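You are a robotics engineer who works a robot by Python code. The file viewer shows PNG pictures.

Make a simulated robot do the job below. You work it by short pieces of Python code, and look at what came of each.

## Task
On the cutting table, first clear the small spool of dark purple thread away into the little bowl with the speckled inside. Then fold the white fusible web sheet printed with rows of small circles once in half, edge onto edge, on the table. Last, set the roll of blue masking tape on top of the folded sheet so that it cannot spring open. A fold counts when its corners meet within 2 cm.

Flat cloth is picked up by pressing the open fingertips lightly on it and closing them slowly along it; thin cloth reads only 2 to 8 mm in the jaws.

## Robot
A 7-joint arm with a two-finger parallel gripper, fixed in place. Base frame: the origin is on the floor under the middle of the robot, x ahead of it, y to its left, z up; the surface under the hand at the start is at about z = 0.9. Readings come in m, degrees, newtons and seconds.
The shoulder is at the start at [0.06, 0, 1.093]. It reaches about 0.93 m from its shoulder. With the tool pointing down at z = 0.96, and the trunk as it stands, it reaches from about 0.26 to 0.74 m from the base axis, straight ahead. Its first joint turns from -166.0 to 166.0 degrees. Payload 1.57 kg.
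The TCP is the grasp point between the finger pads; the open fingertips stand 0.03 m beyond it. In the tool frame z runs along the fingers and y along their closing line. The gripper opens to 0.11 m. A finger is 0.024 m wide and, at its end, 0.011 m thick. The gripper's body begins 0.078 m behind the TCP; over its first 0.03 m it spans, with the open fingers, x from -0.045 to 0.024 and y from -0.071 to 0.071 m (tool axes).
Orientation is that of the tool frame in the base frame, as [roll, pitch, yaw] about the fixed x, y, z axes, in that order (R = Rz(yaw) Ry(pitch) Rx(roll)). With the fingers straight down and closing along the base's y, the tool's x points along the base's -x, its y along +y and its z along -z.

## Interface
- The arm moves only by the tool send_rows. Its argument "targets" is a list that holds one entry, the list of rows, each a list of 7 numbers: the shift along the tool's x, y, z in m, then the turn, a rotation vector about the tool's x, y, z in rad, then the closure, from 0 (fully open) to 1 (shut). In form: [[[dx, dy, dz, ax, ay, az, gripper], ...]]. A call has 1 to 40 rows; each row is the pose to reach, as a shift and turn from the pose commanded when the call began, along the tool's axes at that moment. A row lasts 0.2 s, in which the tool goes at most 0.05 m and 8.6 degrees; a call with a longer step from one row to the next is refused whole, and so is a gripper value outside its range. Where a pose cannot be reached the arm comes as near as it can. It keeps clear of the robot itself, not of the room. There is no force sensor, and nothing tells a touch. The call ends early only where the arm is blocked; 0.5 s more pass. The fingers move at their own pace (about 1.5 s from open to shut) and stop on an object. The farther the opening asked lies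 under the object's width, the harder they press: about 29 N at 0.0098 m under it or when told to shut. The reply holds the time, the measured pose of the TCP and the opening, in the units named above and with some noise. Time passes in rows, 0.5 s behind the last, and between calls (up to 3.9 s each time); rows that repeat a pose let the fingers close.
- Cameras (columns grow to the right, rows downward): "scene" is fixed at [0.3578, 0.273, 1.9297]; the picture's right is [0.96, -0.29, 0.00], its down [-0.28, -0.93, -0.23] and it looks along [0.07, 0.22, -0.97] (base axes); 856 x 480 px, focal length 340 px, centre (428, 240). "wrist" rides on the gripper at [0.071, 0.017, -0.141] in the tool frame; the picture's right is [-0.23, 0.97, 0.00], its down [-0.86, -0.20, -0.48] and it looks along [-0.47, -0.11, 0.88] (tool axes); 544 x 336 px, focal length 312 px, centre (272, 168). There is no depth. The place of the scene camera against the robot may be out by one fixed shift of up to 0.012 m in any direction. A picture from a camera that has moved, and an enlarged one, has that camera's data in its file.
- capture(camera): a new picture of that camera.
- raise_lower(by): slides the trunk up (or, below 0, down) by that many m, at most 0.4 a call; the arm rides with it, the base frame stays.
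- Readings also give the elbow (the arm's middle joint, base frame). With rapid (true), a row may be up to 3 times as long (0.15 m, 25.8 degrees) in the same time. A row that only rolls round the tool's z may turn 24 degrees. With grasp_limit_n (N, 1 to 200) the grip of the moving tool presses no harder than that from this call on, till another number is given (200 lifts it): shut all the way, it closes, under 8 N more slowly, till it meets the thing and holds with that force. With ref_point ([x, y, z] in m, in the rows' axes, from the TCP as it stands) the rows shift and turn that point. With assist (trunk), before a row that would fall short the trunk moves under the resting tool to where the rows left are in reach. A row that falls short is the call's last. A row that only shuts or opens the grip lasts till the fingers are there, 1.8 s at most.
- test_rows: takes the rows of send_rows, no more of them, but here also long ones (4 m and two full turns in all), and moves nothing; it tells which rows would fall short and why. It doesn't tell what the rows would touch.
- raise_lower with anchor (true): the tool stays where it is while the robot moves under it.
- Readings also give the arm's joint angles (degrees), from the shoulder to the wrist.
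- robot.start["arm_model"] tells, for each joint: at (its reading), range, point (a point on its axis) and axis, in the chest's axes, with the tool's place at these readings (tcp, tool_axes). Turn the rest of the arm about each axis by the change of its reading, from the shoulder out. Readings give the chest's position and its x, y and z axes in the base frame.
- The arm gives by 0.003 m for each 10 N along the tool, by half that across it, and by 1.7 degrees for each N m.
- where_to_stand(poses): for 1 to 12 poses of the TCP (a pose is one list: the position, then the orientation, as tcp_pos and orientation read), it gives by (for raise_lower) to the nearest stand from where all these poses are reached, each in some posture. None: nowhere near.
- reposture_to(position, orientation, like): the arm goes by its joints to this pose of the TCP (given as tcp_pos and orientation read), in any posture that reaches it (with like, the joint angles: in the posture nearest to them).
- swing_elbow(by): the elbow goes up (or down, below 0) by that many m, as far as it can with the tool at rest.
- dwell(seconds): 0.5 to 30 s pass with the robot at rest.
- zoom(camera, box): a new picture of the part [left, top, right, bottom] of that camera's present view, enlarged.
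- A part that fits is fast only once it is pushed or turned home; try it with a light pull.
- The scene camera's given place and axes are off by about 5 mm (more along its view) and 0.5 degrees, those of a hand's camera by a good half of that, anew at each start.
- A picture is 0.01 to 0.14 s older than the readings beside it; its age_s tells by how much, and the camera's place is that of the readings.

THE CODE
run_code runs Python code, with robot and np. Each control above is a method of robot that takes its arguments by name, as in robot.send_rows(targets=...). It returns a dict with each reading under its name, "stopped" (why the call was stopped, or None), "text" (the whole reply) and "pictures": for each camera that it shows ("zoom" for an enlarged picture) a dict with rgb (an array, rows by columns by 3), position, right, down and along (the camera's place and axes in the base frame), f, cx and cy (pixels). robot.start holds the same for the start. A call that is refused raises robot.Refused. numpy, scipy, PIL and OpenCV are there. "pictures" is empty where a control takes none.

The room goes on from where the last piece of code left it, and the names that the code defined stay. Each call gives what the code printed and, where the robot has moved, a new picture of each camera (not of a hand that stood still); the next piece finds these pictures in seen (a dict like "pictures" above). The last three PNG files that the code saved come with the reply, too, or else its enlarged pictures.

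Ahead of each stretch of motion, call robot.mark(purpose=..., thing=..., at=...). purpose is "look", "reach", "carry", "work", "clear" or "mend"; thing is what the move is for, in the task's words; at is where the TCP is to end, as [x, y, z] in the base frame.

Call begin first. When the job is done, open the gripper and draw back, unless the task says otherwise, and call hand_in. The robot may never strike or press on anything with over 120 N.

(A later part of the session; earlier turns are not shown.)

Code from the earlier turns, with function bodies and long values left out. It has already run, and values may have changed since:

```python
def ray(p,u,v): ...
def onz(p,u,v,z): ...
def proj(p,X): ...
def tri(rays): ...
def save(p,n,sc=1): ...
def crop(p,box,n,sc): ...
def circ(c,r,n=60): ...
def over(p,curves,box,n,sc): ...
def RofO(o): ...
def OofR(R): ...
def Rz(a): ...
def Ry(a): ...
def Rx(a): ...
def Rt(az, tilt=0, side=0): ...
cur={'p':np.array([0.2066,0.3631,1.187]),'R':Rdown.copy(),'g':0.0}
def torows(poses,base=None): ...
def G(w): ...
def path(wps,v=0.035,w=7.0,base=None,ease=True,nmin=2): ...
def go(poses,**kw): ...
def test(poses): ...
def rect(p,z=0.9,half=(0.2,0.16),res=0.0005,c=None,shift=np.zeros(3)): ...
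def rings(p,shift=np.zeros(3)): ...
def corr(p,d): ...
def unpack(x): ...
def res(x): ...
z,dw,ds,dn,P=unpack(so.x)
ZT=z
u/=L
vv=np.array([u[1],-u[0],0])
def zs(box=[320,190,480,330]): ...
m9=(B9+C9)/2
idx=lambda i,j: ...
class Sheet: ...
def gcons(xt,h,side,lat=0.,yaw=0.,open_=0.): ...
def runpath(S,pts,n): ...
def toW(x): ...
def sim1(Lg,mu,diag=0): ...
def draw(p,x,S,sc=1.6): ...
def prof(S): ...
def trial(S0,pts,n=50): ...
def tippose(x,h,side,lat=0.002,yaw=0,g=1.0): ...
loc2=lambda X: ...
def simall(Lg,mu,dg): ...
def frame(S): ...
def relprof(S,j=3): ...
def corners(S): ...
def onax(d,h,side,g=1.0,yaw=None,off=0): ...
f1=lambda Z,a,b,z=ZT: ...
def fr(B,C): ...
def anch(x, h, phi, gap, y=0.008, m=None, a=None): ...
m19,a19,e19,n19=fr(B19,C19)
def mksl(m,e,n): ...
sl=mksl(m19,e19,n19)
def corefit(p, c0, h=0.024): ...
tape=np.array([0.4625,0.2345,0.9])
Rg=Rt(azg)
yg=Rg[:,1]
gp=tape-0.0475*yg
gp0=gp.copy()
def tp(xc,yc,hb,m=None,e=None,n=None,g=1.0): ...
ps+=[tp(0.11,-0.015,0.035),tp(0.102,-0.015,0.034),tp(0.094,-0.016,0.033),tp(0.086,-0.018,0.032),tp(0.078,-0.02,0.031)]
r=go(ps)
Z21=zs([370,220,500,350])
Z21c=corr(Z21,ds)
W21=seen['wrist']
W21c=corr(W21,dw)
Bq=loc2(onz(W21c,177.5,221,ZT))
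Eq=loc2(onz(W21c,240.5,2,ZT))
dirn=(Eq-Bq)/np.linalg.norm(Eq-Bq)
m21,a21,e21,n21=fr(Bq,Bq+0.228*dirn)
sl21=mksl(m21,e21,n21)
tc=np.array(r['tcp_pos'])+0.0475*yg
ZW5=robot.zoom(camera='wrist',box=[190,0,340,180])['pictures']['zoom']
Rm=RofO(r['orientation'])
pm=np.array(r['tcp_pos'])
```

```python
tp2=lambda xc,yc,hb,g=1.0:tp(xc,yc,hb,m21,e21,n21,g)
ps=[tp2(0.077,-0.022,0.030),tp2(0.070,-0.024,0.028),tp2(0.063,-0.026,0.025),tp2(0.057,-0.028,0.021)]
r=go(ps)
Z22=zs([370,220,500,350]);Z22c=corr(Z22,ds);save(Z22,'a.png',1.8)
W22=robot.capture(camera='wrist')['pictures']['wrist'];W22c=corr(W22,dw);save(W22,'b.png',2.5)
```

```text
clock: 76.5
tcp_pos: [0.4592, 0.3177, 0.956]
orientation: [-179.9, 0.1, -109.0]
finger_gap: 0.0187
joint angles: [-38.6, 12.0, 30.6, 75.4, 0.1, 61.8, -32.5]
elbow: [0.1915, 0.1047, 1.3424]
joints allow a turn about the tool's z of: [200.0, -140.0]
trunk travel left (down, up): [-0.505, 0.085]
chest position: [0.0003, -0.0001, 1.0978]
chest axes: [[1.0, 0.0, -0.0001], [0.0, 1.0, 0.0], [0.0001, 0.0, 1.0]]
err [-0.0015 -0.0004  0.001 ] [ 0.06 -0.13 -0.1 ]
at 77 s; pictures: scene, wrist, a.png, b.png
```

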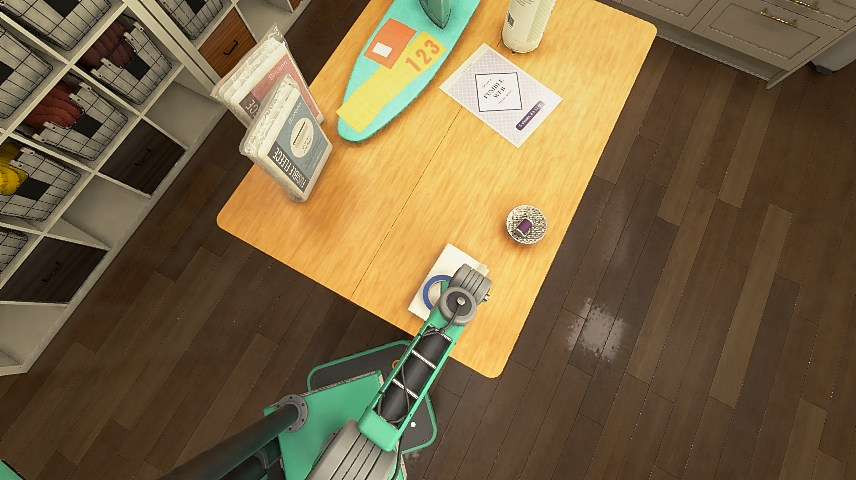

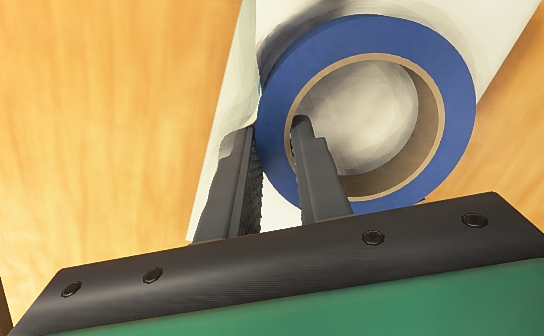

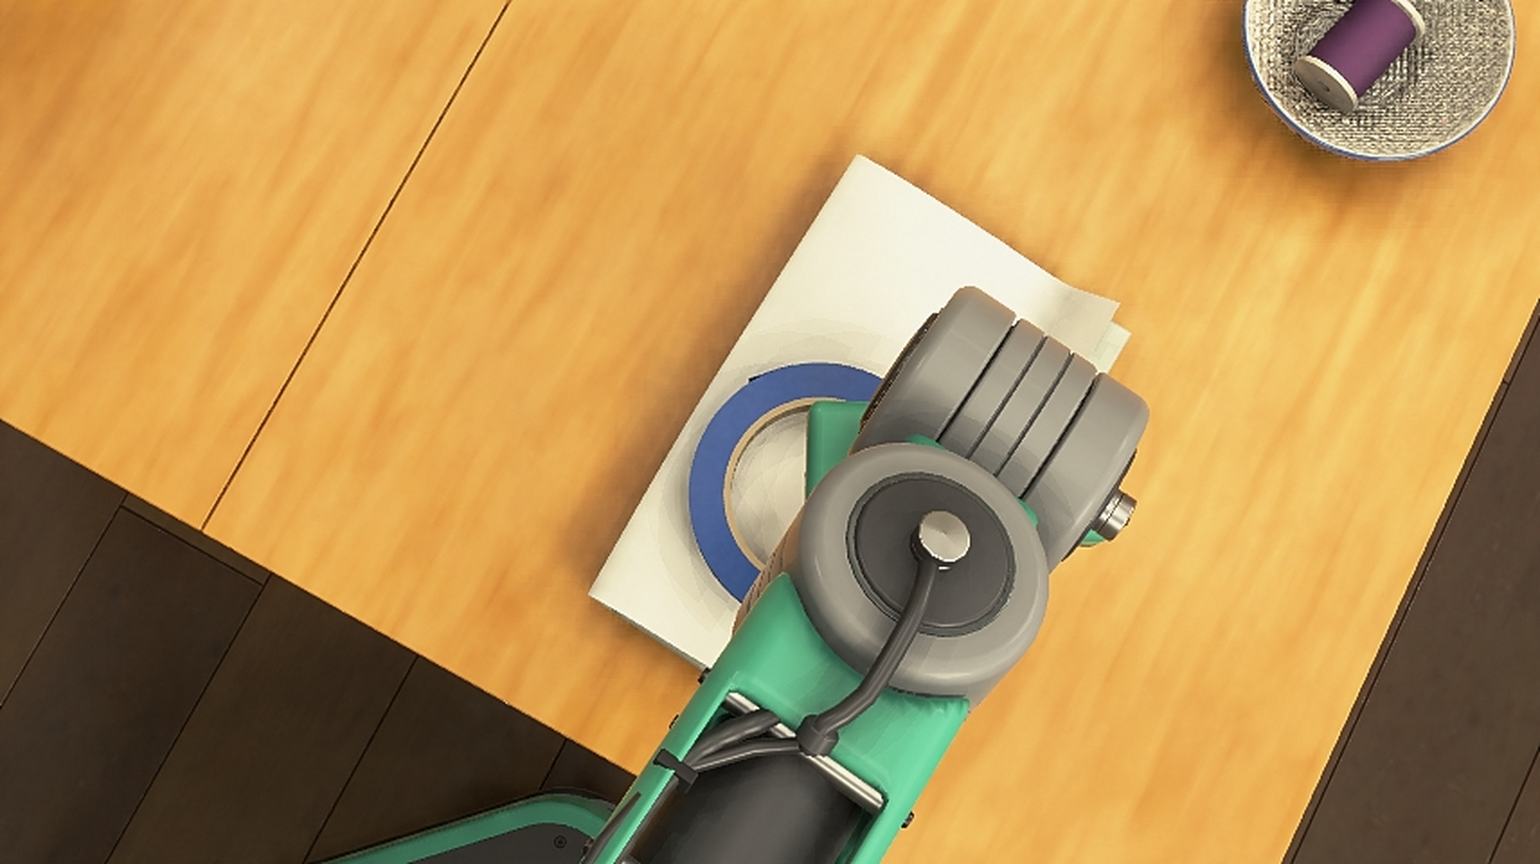

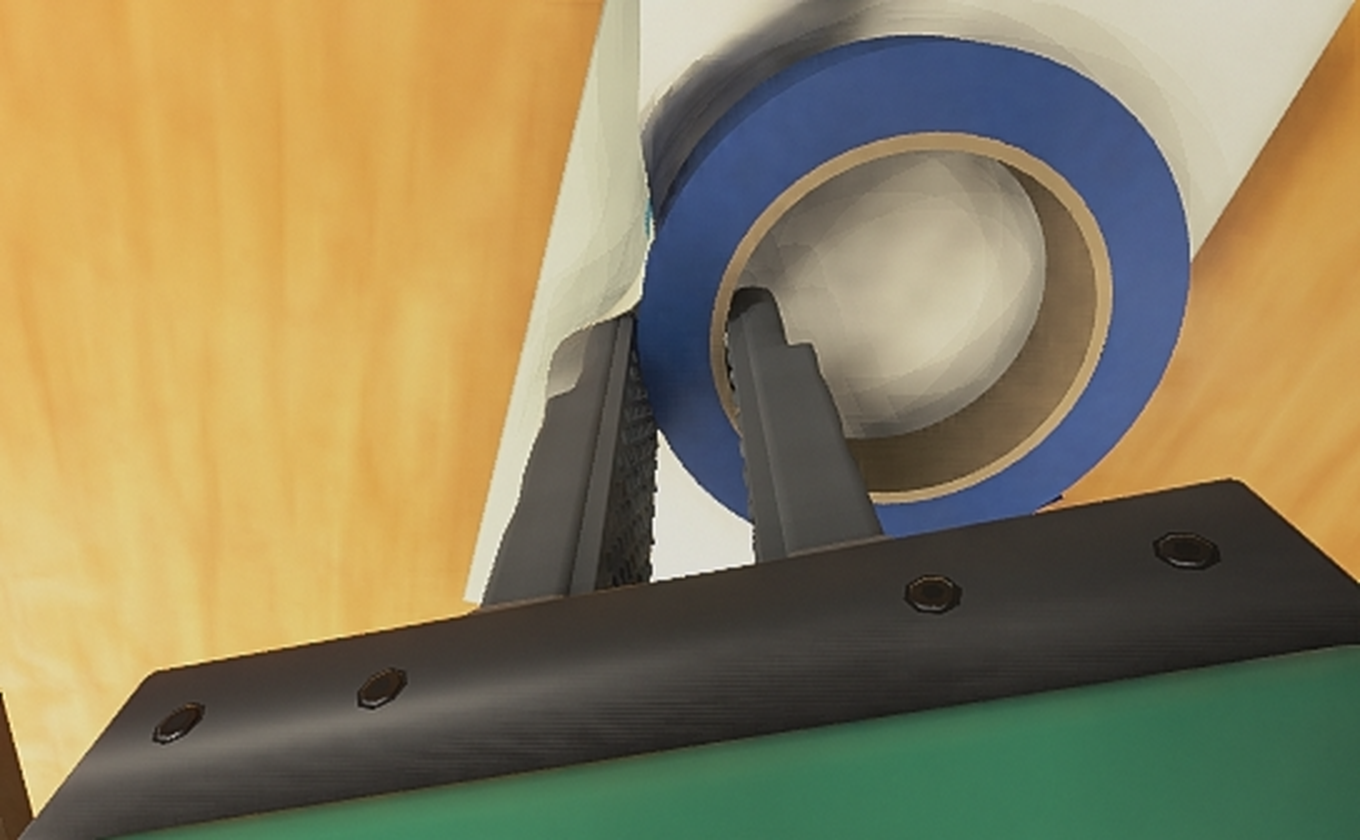

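```python
Bq=loc2(onz(Z22c,1131/1.8,335/1.8,ZT));Bw=loc2(onz(W22c,185.5,240,ZT));Eq=loc2(onz(W22c,241.5,2,ZT));print(Bq,Bw)
dirn=(Eq-Bw)/np.linalg.norm(Eq-Bw)
m22,a22,e22,n22=fr(Bw,Bw+0.228*dirn);sl22=mksl(m22,e22,n22);print(m22,a22)
tc=np.array(r['tcp_pos'])+0.0475*yg;print('tape',sl22(tc))
Cq=m22-0.114*n22;print('C margin',(Cq[1]+0.152+0.25*Cq[0])*0.97)
tp2=lambda xc,yc,hb,g=1.0:tp(xc,yc,hb,m22,e22,n22,g)
x0,y0=sl22(tc)[:2]
ps=[tp2(x0+0.004,y0,0.026),tp2(x0+0.010,y0,0.033),tp2(x0+0.015,y0,0.042),tp2(x0+0.015,y0,0.053),tp2(x0+0.004,y0-0.003,0.058),tp2(0.072,-0.029,0.056)]
robot.mark(purpose='mend',thing='roll of blue masking tape',at=list(map(float,tp2(0.04,-0.03,0.004)[0])))
r=go(ps)
Z23=zs([370,220,500,350]);Z23c=corr(Z23,ds);save(Z23,'a.png',1.8)
W23=robot.capture(camera='wrist')['pictures']['wrist'];W23c=corr(W23,dw);save(W23,'b.png',2.5)
```

```text
[-0.1169308   0.15718901  0.00146874] [-0.11849015  0.15916178  0.00146874]
[-0.13756745  0.04676935  0.00146874] 9.633469477297547
tape [ 0.0803 -0.0268  0.055 ]
C margin 0.045799271551496976
clock: 78.4
tcp_pos: [0.4617, 0.3107, 0.9911]
orientation: [179.8, 0.0, -108.9]
finger_gap: 0.0187
joint angles: [-37.6, 10.2, 28.7, 75.0, -0.5, 66.1, -33.1]
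elbow: [0.1832, 0.0942, 1.3501]
joints allow a turn about the tool's z of: [200.0, -130.0]
trunk travel left (down, up): [-0.505, 0.085]
chest position: [0.0002, 0.0001, 1.0978]
chest axes: [[1.0, 0.0, 0.0], [0.0, 1.0, -0.0002], [0.0, 0.0002, 1.0]]
err [-0.0013  0.0008  0.0011] [ 0.06  0.19 -0.  ]
at 78 s; pictures: scene, wrist, a.png, b.png
```

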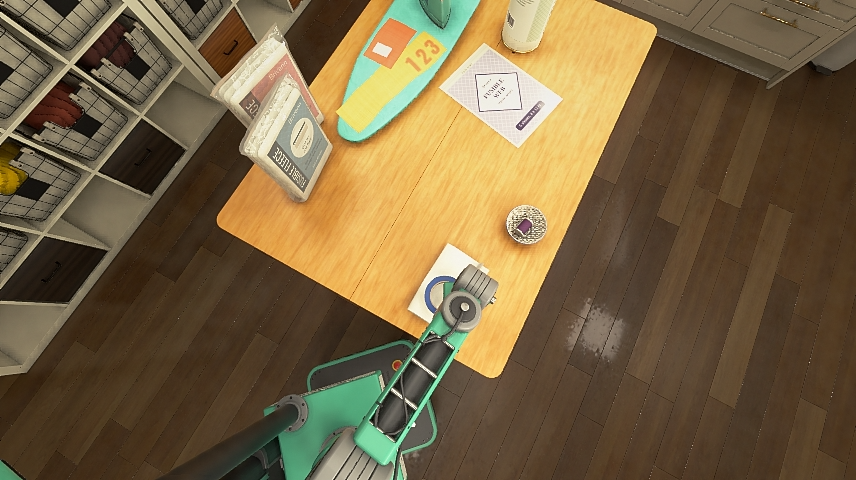

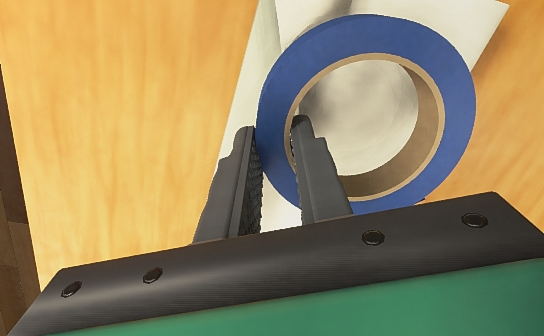

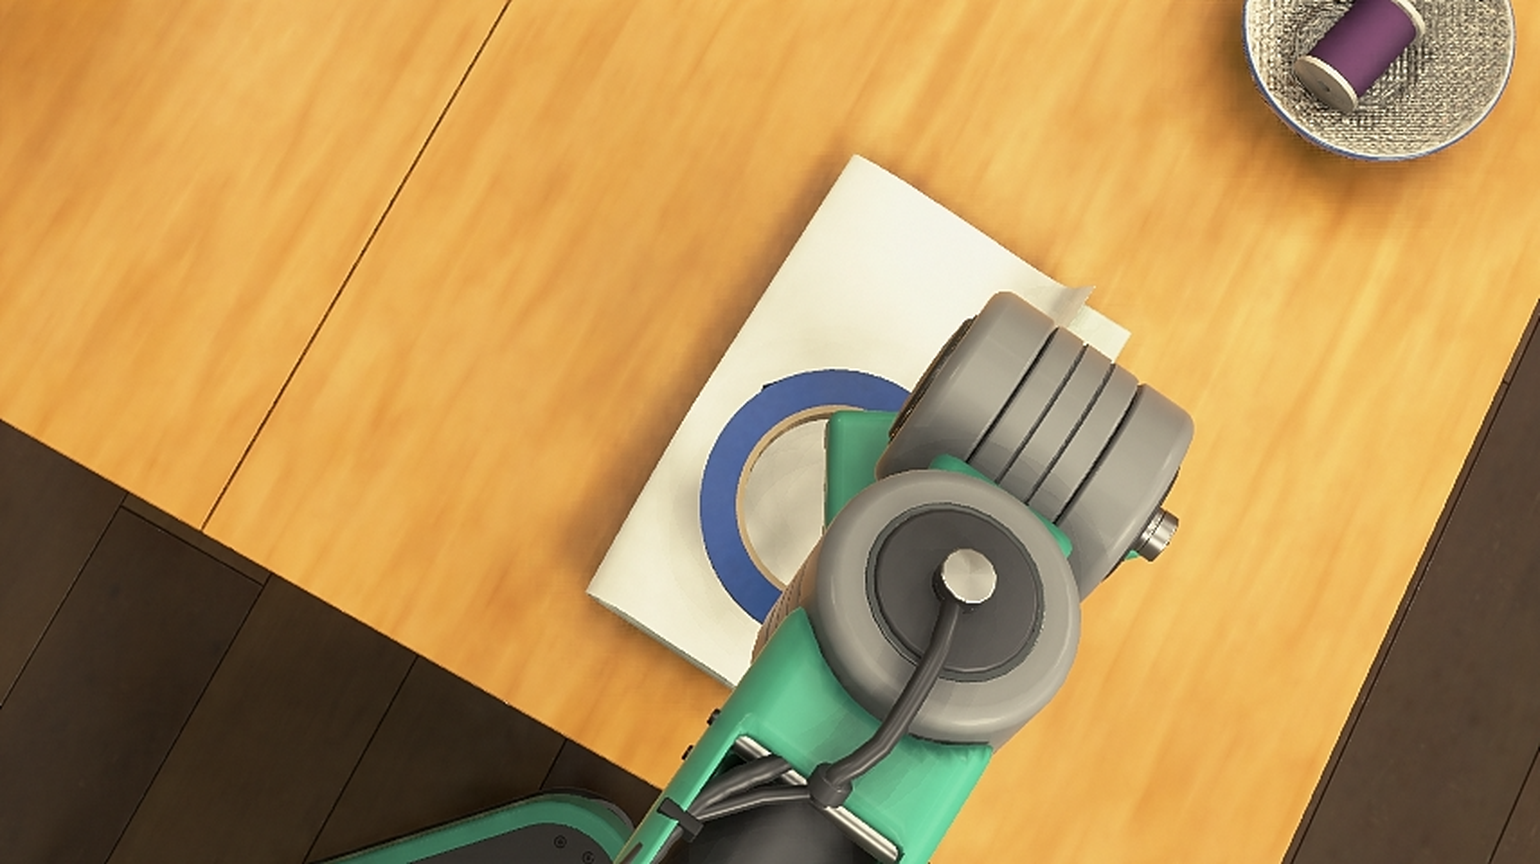

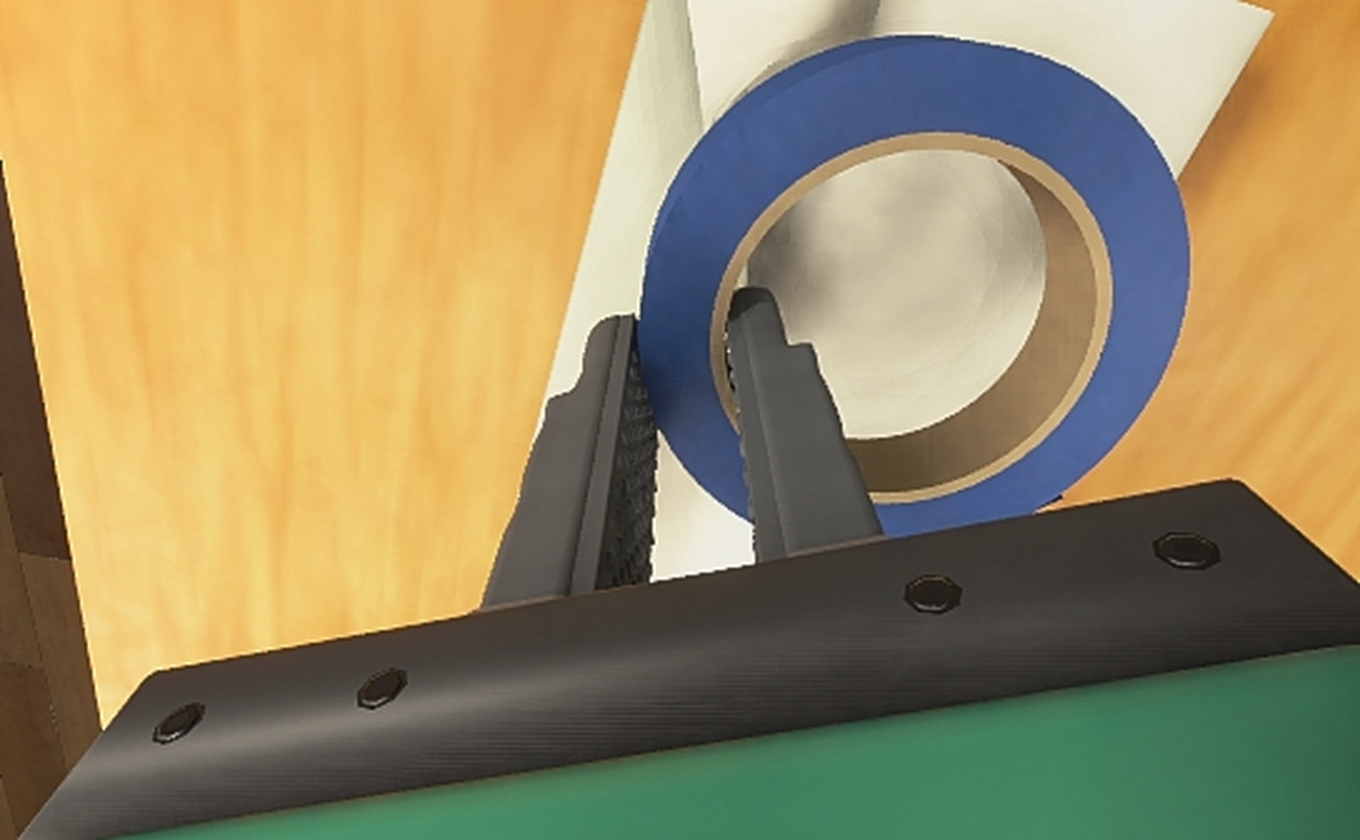

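```python
ps=[tp2(0.067,-0.03,0.049),tp2(0.064,-0.03,0.043),tp2(0.058,-0.03,0.039),tp2(0.052,-0.031,0.035),tp2(0.047,-0.032,0.030),tp2(0.042,-0.033,0.024),tp2(0.039,-0.034,0.018)]
r=go(ps)
Z24=zs([370,220,500,350]);Z24c=corr(Z24,ds);save(Z24,'a.png',1.8)
W24=robot.capture(camera='wrist')['pictures']['wrist'];W24c=corr(W24,dw);save(W24,'b.png',2.5)
```

```text
clock: 80.1
tcp_pos: [0.4789, 0.2807, 0.9532]
orientation: [179.8, 0.1, -109.0]
finger_gap: 0.0187
joint angles: [-33.6, 11.3, 30.9, 76.6, -0.5, 61.3, -37.0]
elbow: [0.1949, 0.0894, 1.3437]
joints allow a turn about the tool's z of: [210.0, -130.0]
trunk travel left (down, up): [-0.505, 0.085]
chest position: [0.0001, -0.0002, 1.0979]
chest axes: [[1.0, 0.0, 0.0001], [0.0, 1.0, 0.0001], [-0.0001, -0.0001, 1.0]]
err [-0.0017 -0.0009  0.0012] [ 0.16  0.16 -0.1 ]
at 80 s; pictures: scene, wrist, a.png, b.png
```

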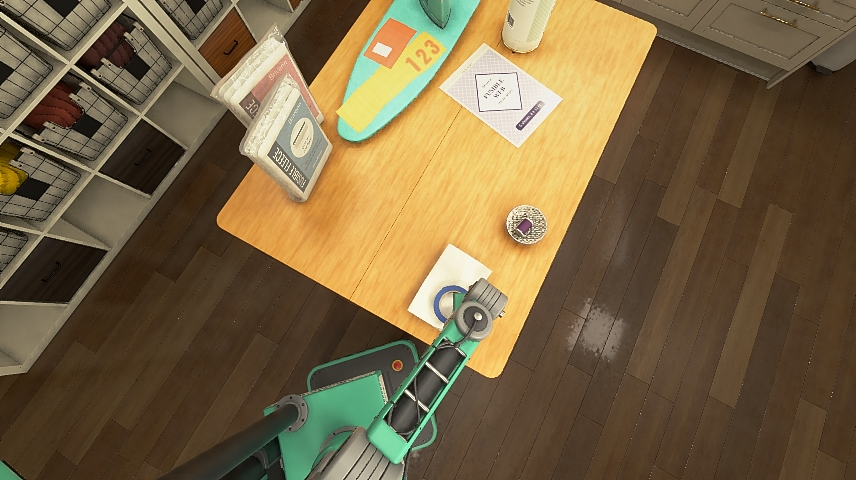

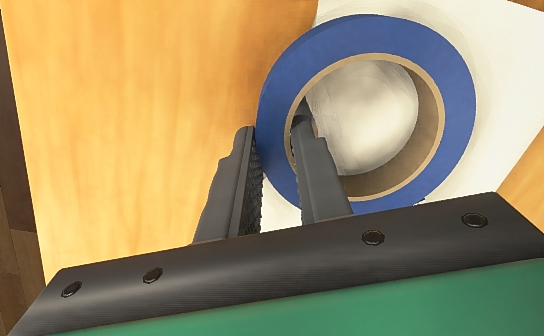

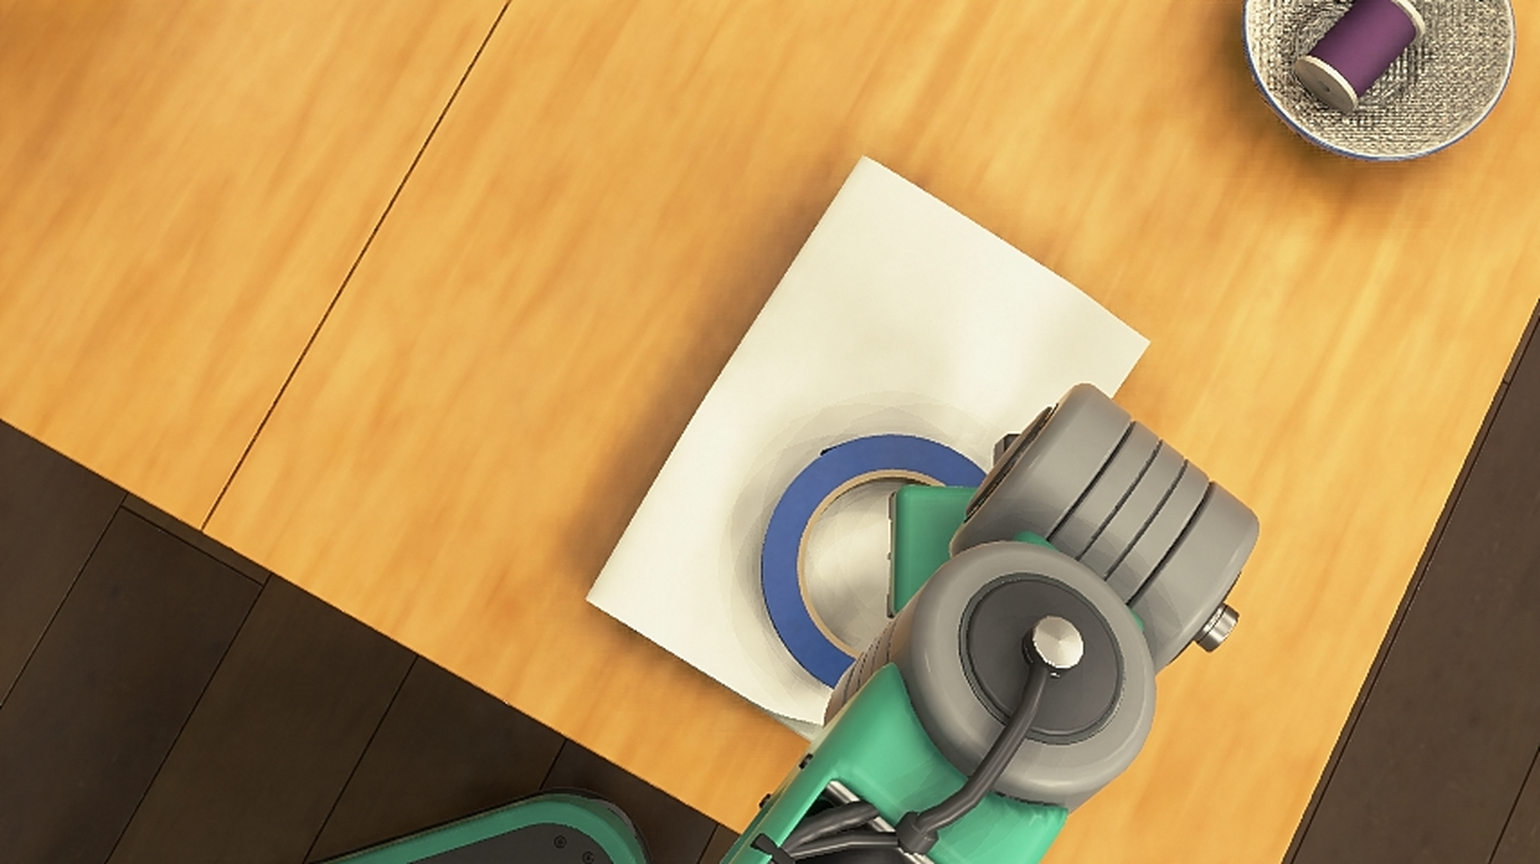

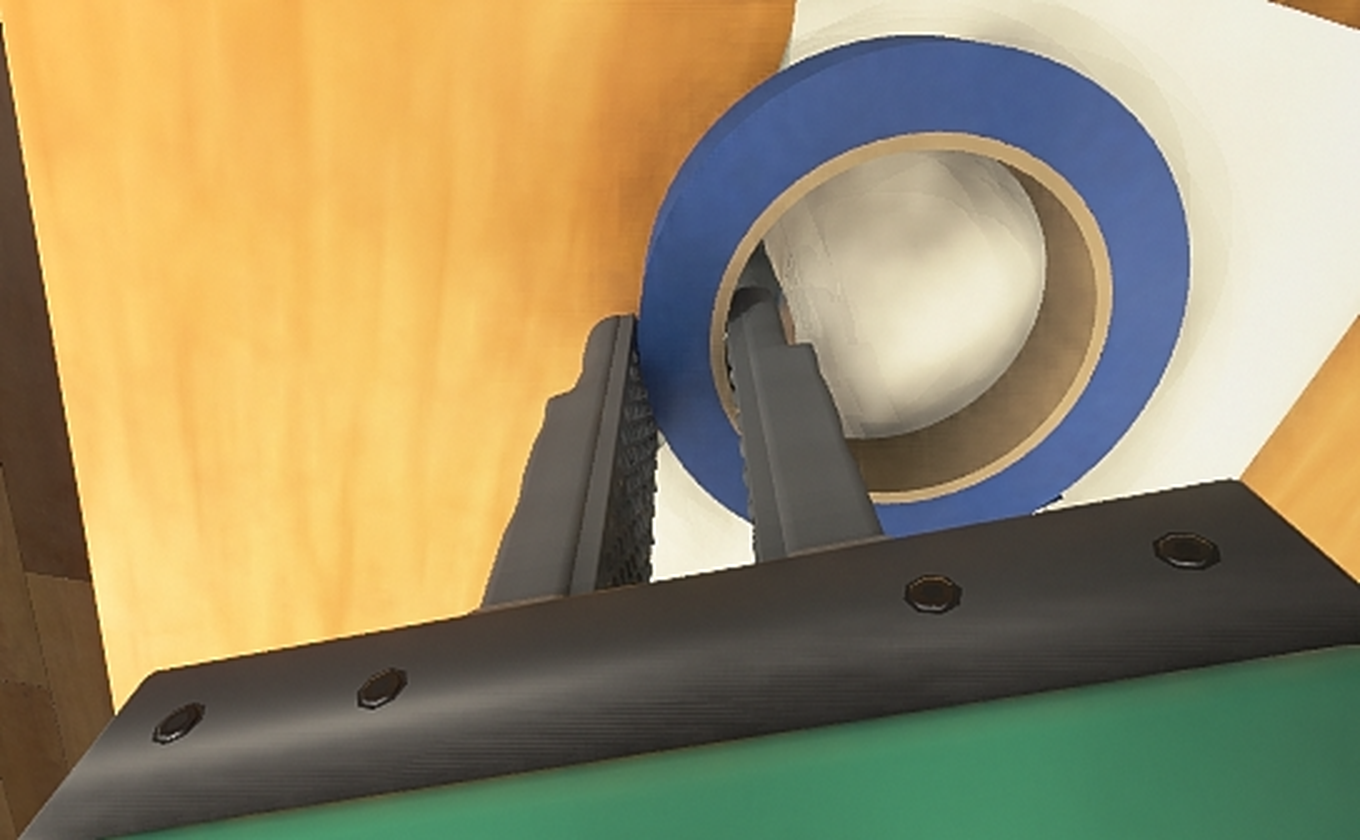

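```python
ps=[tp2(0.038,-0.035,0.013),tp2(0.037,-0.036,0.008),tp2(0.037,-0.036,0.004),tp2(0.037,-0.036,0.002)]
r=go(ps)
Z25=zs([370,220,500,350]);Z25c=corr(Z25,ds);save(Z25,'a.png',1.8)
W25=robot.capture(camera='wrist')['pictures']['wrist'];W25c=corr(W25,dw);save(W25,'b.png',2.5)
```

```text
clock: 81.7
tcp_pos: [0.4805, 0.2788, 0.9371]
orientation: [179.7, 0.1, -108.9]
finger_gap: 0.0187
joint angles: [-33.3, 12.1, 31.8, 76.9, -0.5, 59.3, -37.3]
elbow: [0.2017, 0.0891, 1.3384]
joints allow a turn about the tool's z of: [210.0, -130.0]
trunk travel left (down, up): [-0.505, 0.085]
chest position: [0.0001, -0.0, 1.0978]
chest axes: [[1.0, 0.0, 0.0001], [0.0, 1.0, -0.0001], [-0.0001, 0.0001, 1.0]]
err [0.0002 0.     0.0011] [ 0.19  0.25 -0.  ]
at 82 s; pictures: scene, wrist, a.png, b.png
```

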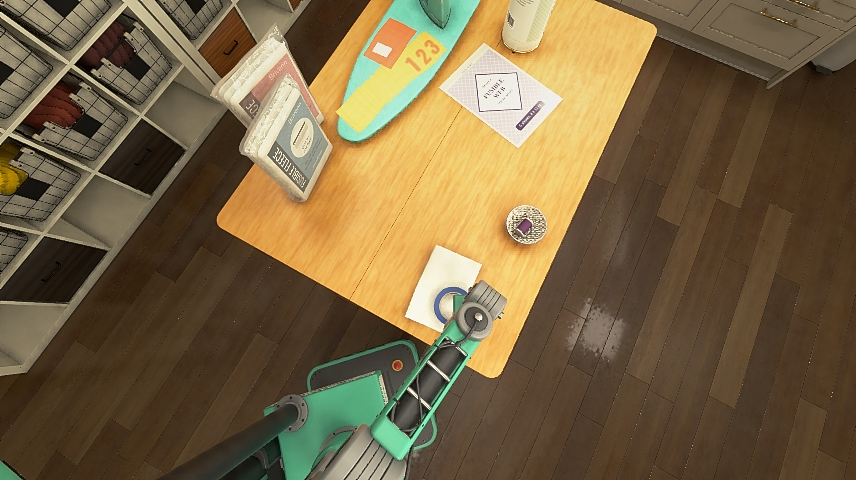

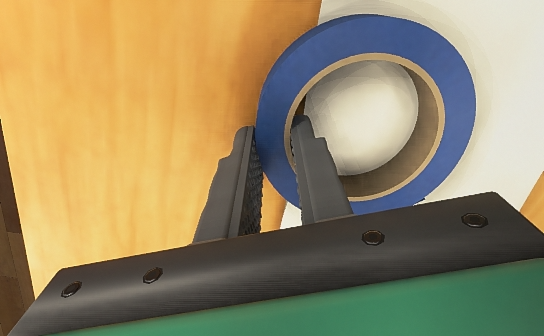

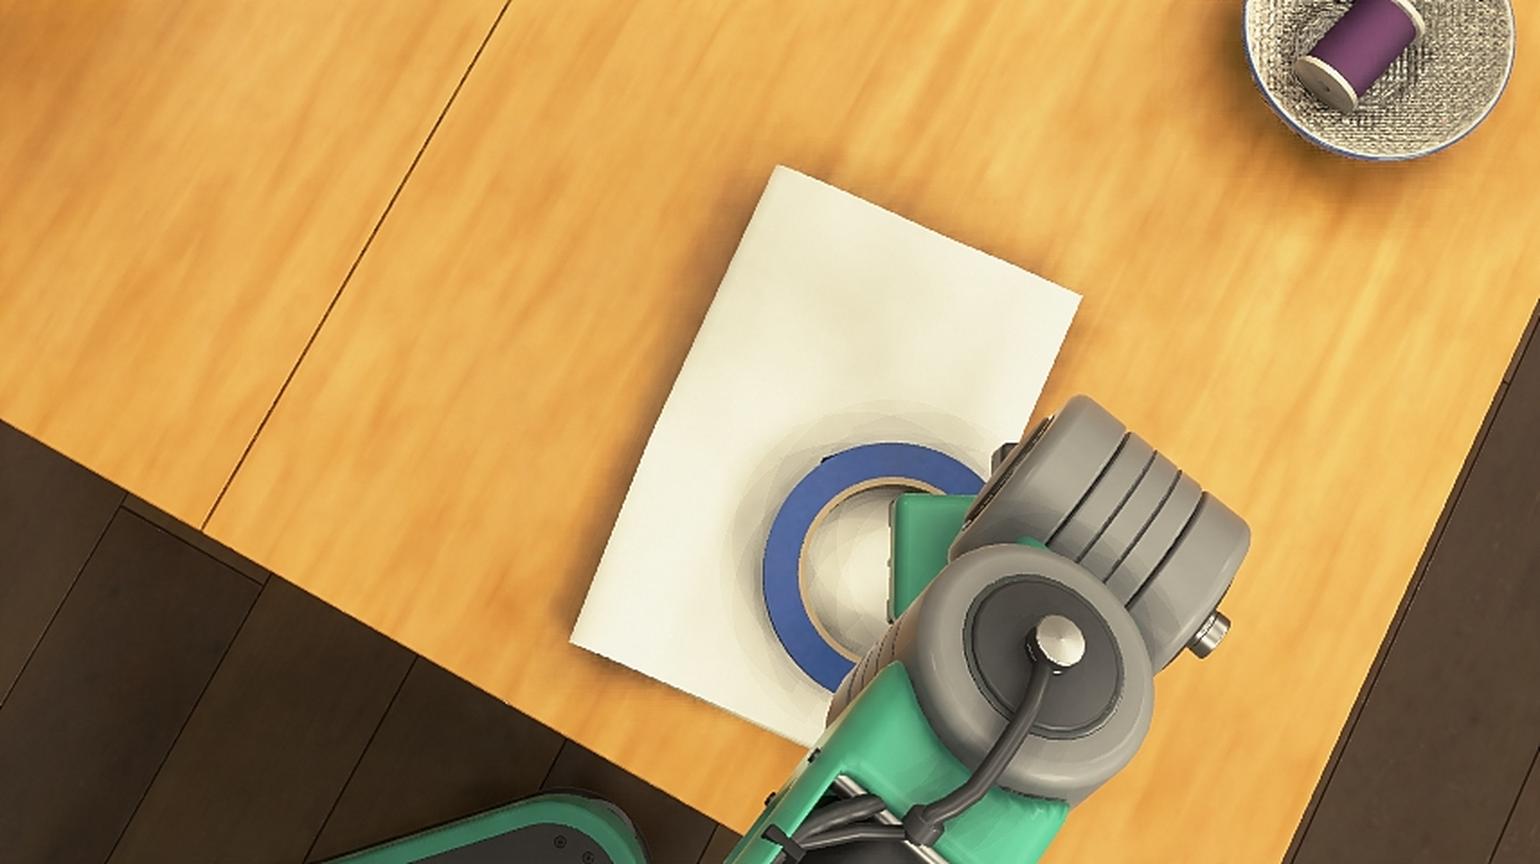

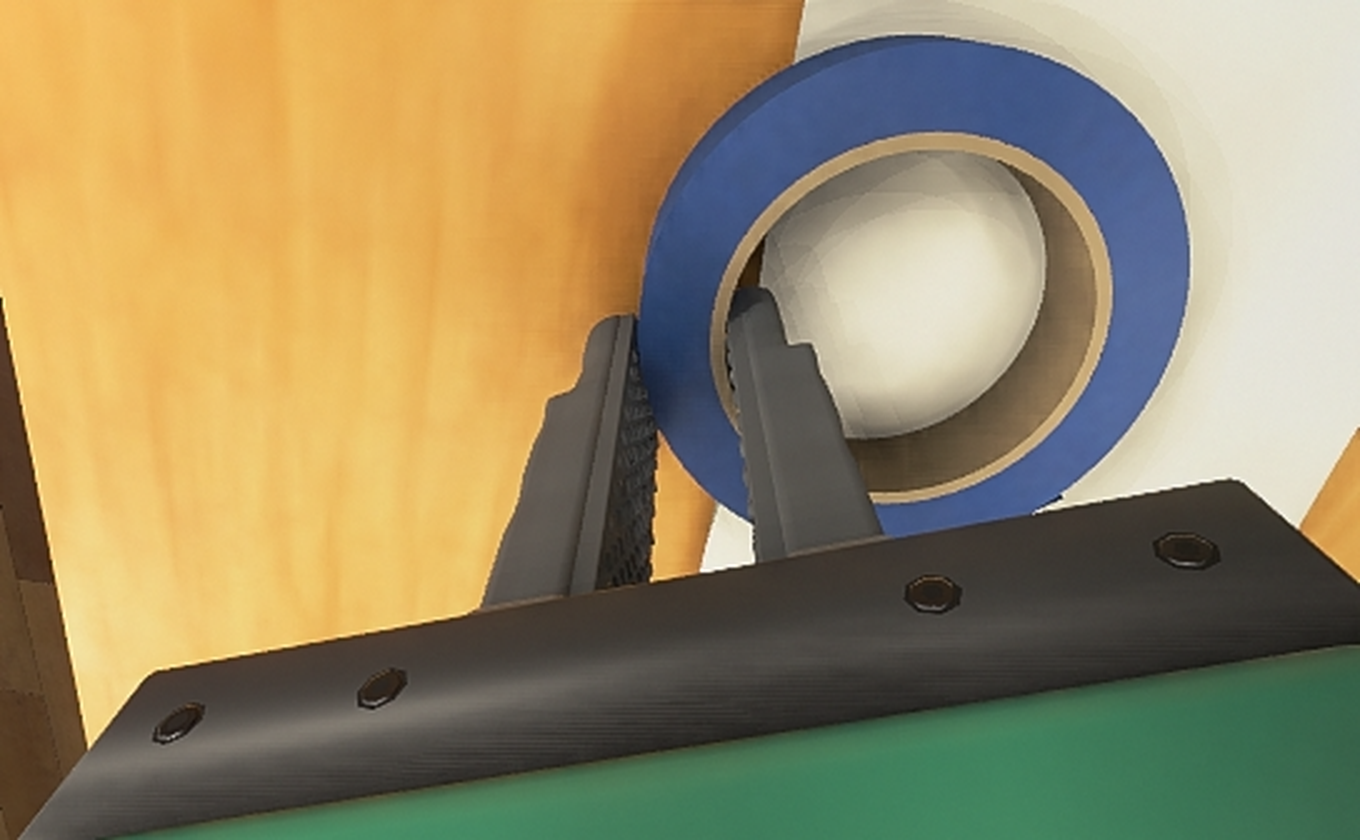

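```python
Aq=f1(Z25c,1083,296,0.904);FA=f1(Z25c,778,165,0.91);FD=f1(Z25c,569,641,0.91)
E1=loc2(onz(W25c,322.5,1,0.904));E2=loc2(onz(W25c,281,228,0.904))
dirn=(E1-Aq)/np.linalg.norm(E1-Aq)
m25,a25,e25,n25=fr(Aq,Aq+0.228*dirn);sl25=mksl(m25,e25,n25);print(m25,a25)
f25=lambda q:np.round([(q-m25)@e25,(q-m25)@n25],4)
print('FA',f25(FA),'FD',f25(FD),'E1',f25(E1),'E2',f25(E2))
tc=np.array(r['tcp_pos'])+0.0475*yg;print('tape',sl25(tc),corefit(W25c,tc,0.0265),tc)
for nm,q in[('FD',FD),('C',m25-0.114*n25)]:print(nm,'margin',(q[1]+0.152+0.25*q[0])*0.97)
```

```text
[-0.12594072  0.04790116  0.003     ] 18.657471650033155
FA [0.1497 0.1134] FD [ 0.1494 -0.117 ] E1 [ 0.     -0.0931] E2 [0.0026 0.0504]
tape [ 0.0314 -0.0344  0.0361] (array([0.4353, 0.2942, 0.0419]), 43) [0.43555979 0.29418269 0.9371    ]
FD margin 0.03472646433915418
C margin 0.04975079605413491
at 82 s; pictures: none, as the robot has not moved
```

```python
p0=cur['p'].copy();ev=e25[0]*u+e25[1]*vv
ps=[(p0+ev*d+[0,0,h],Rg,1.0) for d,h in[(0.0,0.003),(0.007,0.004),(0.015,0.004),(0.022,0.003),(0.023,0.0)]]
robot.mark(purpose='carry',thing='roll of blue masking tape',at=list(map(float,ps[-1][0])))
r=go(ps)
Z26=zs([370,220,500,350]);Z26c=corr(Z26,ds);save(Z26,'a.png',1.8)
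W26=robot.capture(camera='wrist')['pictures']['wrist'];W26c=corr(W26,dw);save(W26,'b.png',2.5)
```

```text
clock: 83.4
tcp_pos: [0.4617, 0.294, 0.9363]
orientation: [179.7, 0.0, -108.9]
finger_gap: 0.0187
joint angles: [-36.0, 10.8, 32.2, 78.3, -0.4, 58.8, -34.7]
elbow: [0.1914, 0.0964, 1.3391]
joints allow a turn about the tool's z of: [200.0, -130.0]
trunk travel left (down, up): [-0.505, 0.085]
chest position: [0.0002, 0.0001, 1.0978]
chest axes: [[1.0, 0.0, 0.0], [0.0, 1.0, -0.0002], [0.0, 0.0002, 1.0]]
err [-0.0012  0.0003  0.0003] [ 0.1   0.28 -0.  ]
at 84 s; pictures: scene, wrist, a.png, b.png
```

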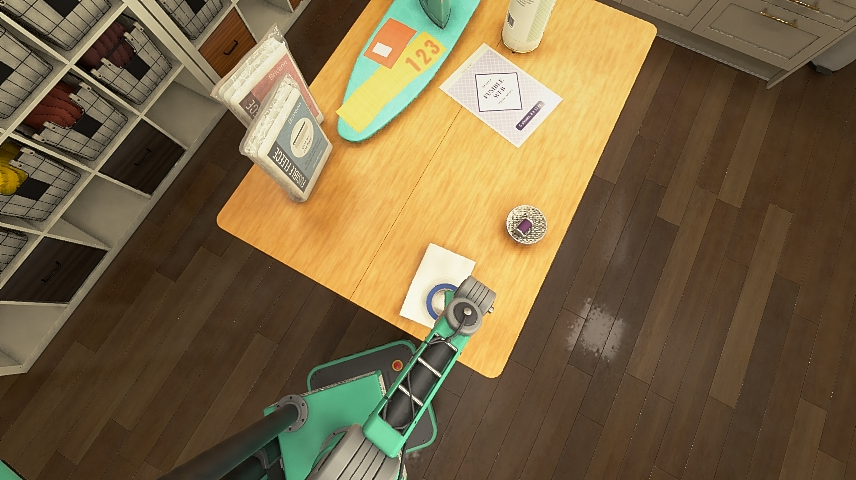

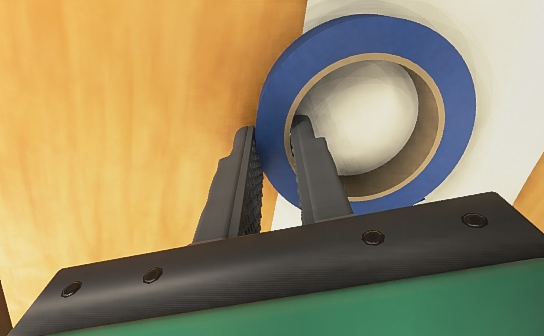

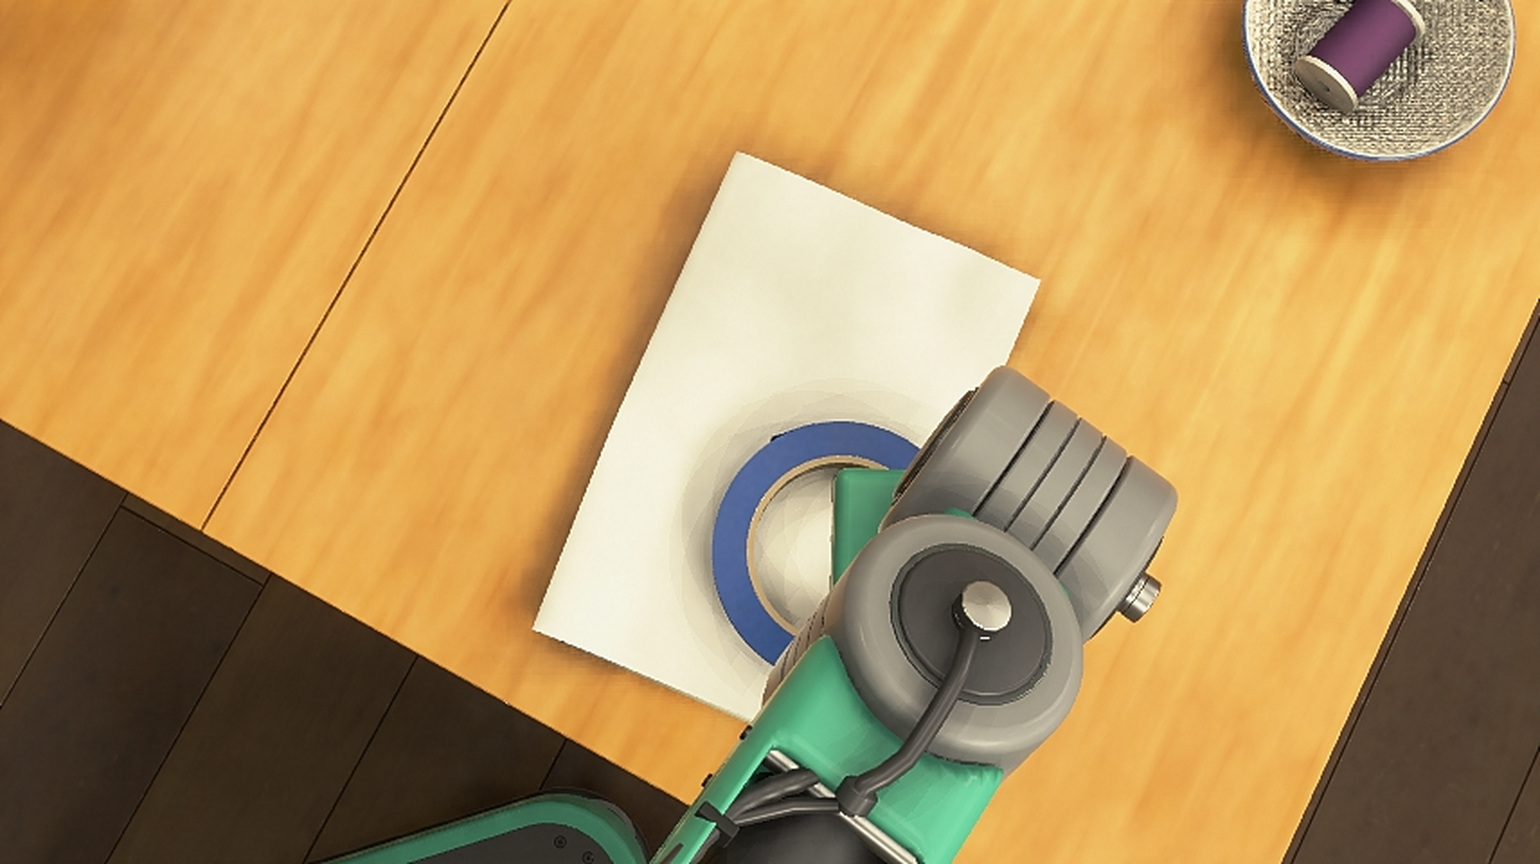

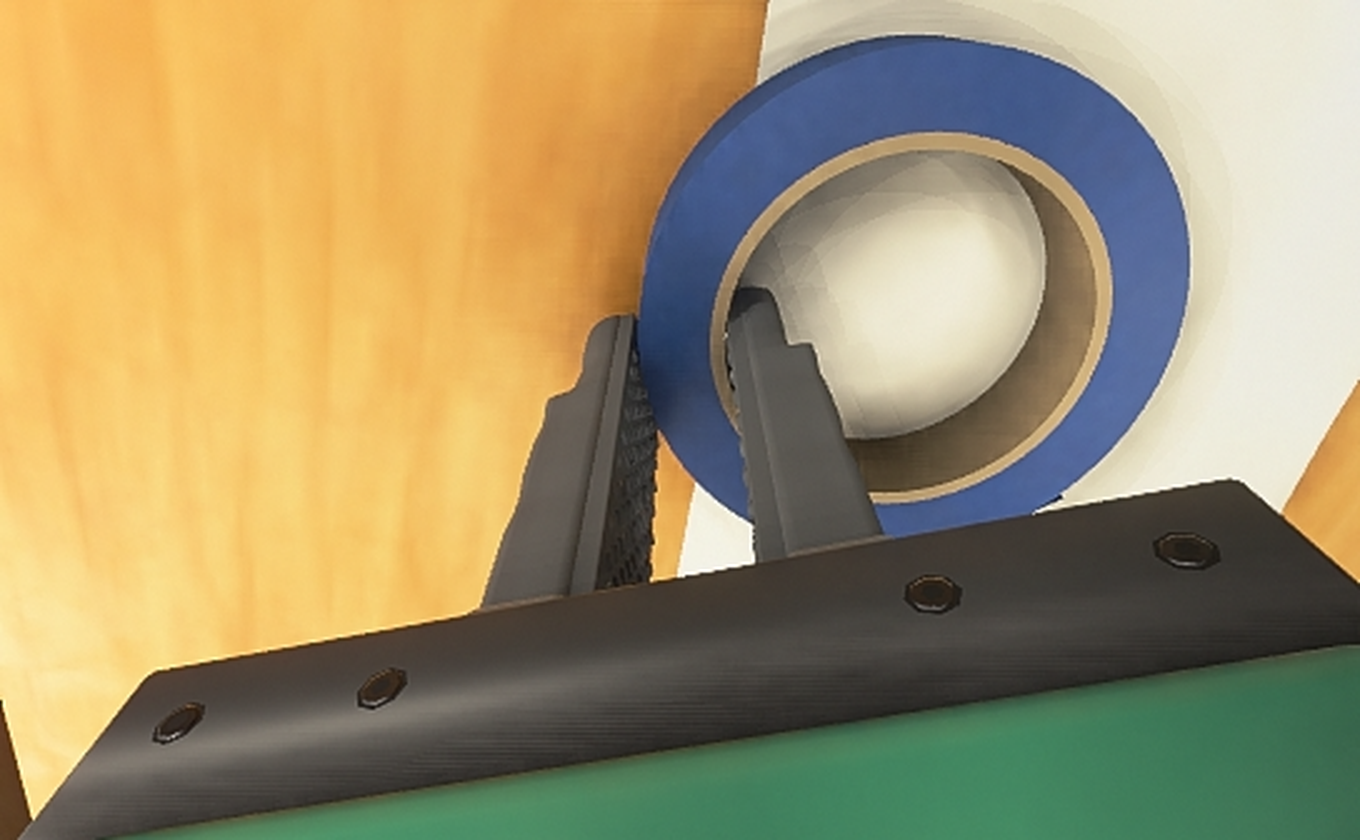

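```python
p0=cur['p'].copy();g1=G(0.042)
endp=np.array([0.485,0.175,1.07])
robot.mark(purpose='clear',thing='roll of blue masking tape',at=list(map(float,endp)))
b2={'p':p0,'R':Rg,'g':g1}
ps=[(p0,Rg,g1)]+path([(p0+[0,0,0.035],Rg,g1),(p0+[0.004,-0.02,0.08],Rg,G(0.06)),(endp,Rg,0.0)],v=0.028,base=b2)
ps.append(ps[-1])
r=go(ps)
Z27=zs([370,220,500,350]);Z27c=corr(Z27,ds);save(Z27,'a.png',1.8)
W27=robot.capture(camera='wrist')['pictures']['wrist'];W27c=corr(W27,dw);save(W27,'b.png',2.5)
```

```text
clock: 86.8
tcp_pos: [0.485, 0.1744, 1.0724]
orientation: [179.9, -0.3, -108.8]
finger_gap: 0.1101
joint angles: [-22.5, -1.4, 25.7, 81.7, 0.4, 74.1, -49.0]
elbow: [0.1482, 0.0376, 1.3846]
joints allow a turn about the tool's z of: [220.0, -120.0]
trunk travel left (down, up): [-0.505, 0.085]
chest position: [0.0002, -0.0001, 1.0978]
chest axes: [[1.0, 0.0, 0.0], [0.0, 1.0, 0.0], [0.0, 0.0, 1.0]]
err [ 0.     -0.0006  0.0024] [-0.25  0.19  0.1 ]
at 87 s; pictures: scene, wrist, a.png, b.png
```

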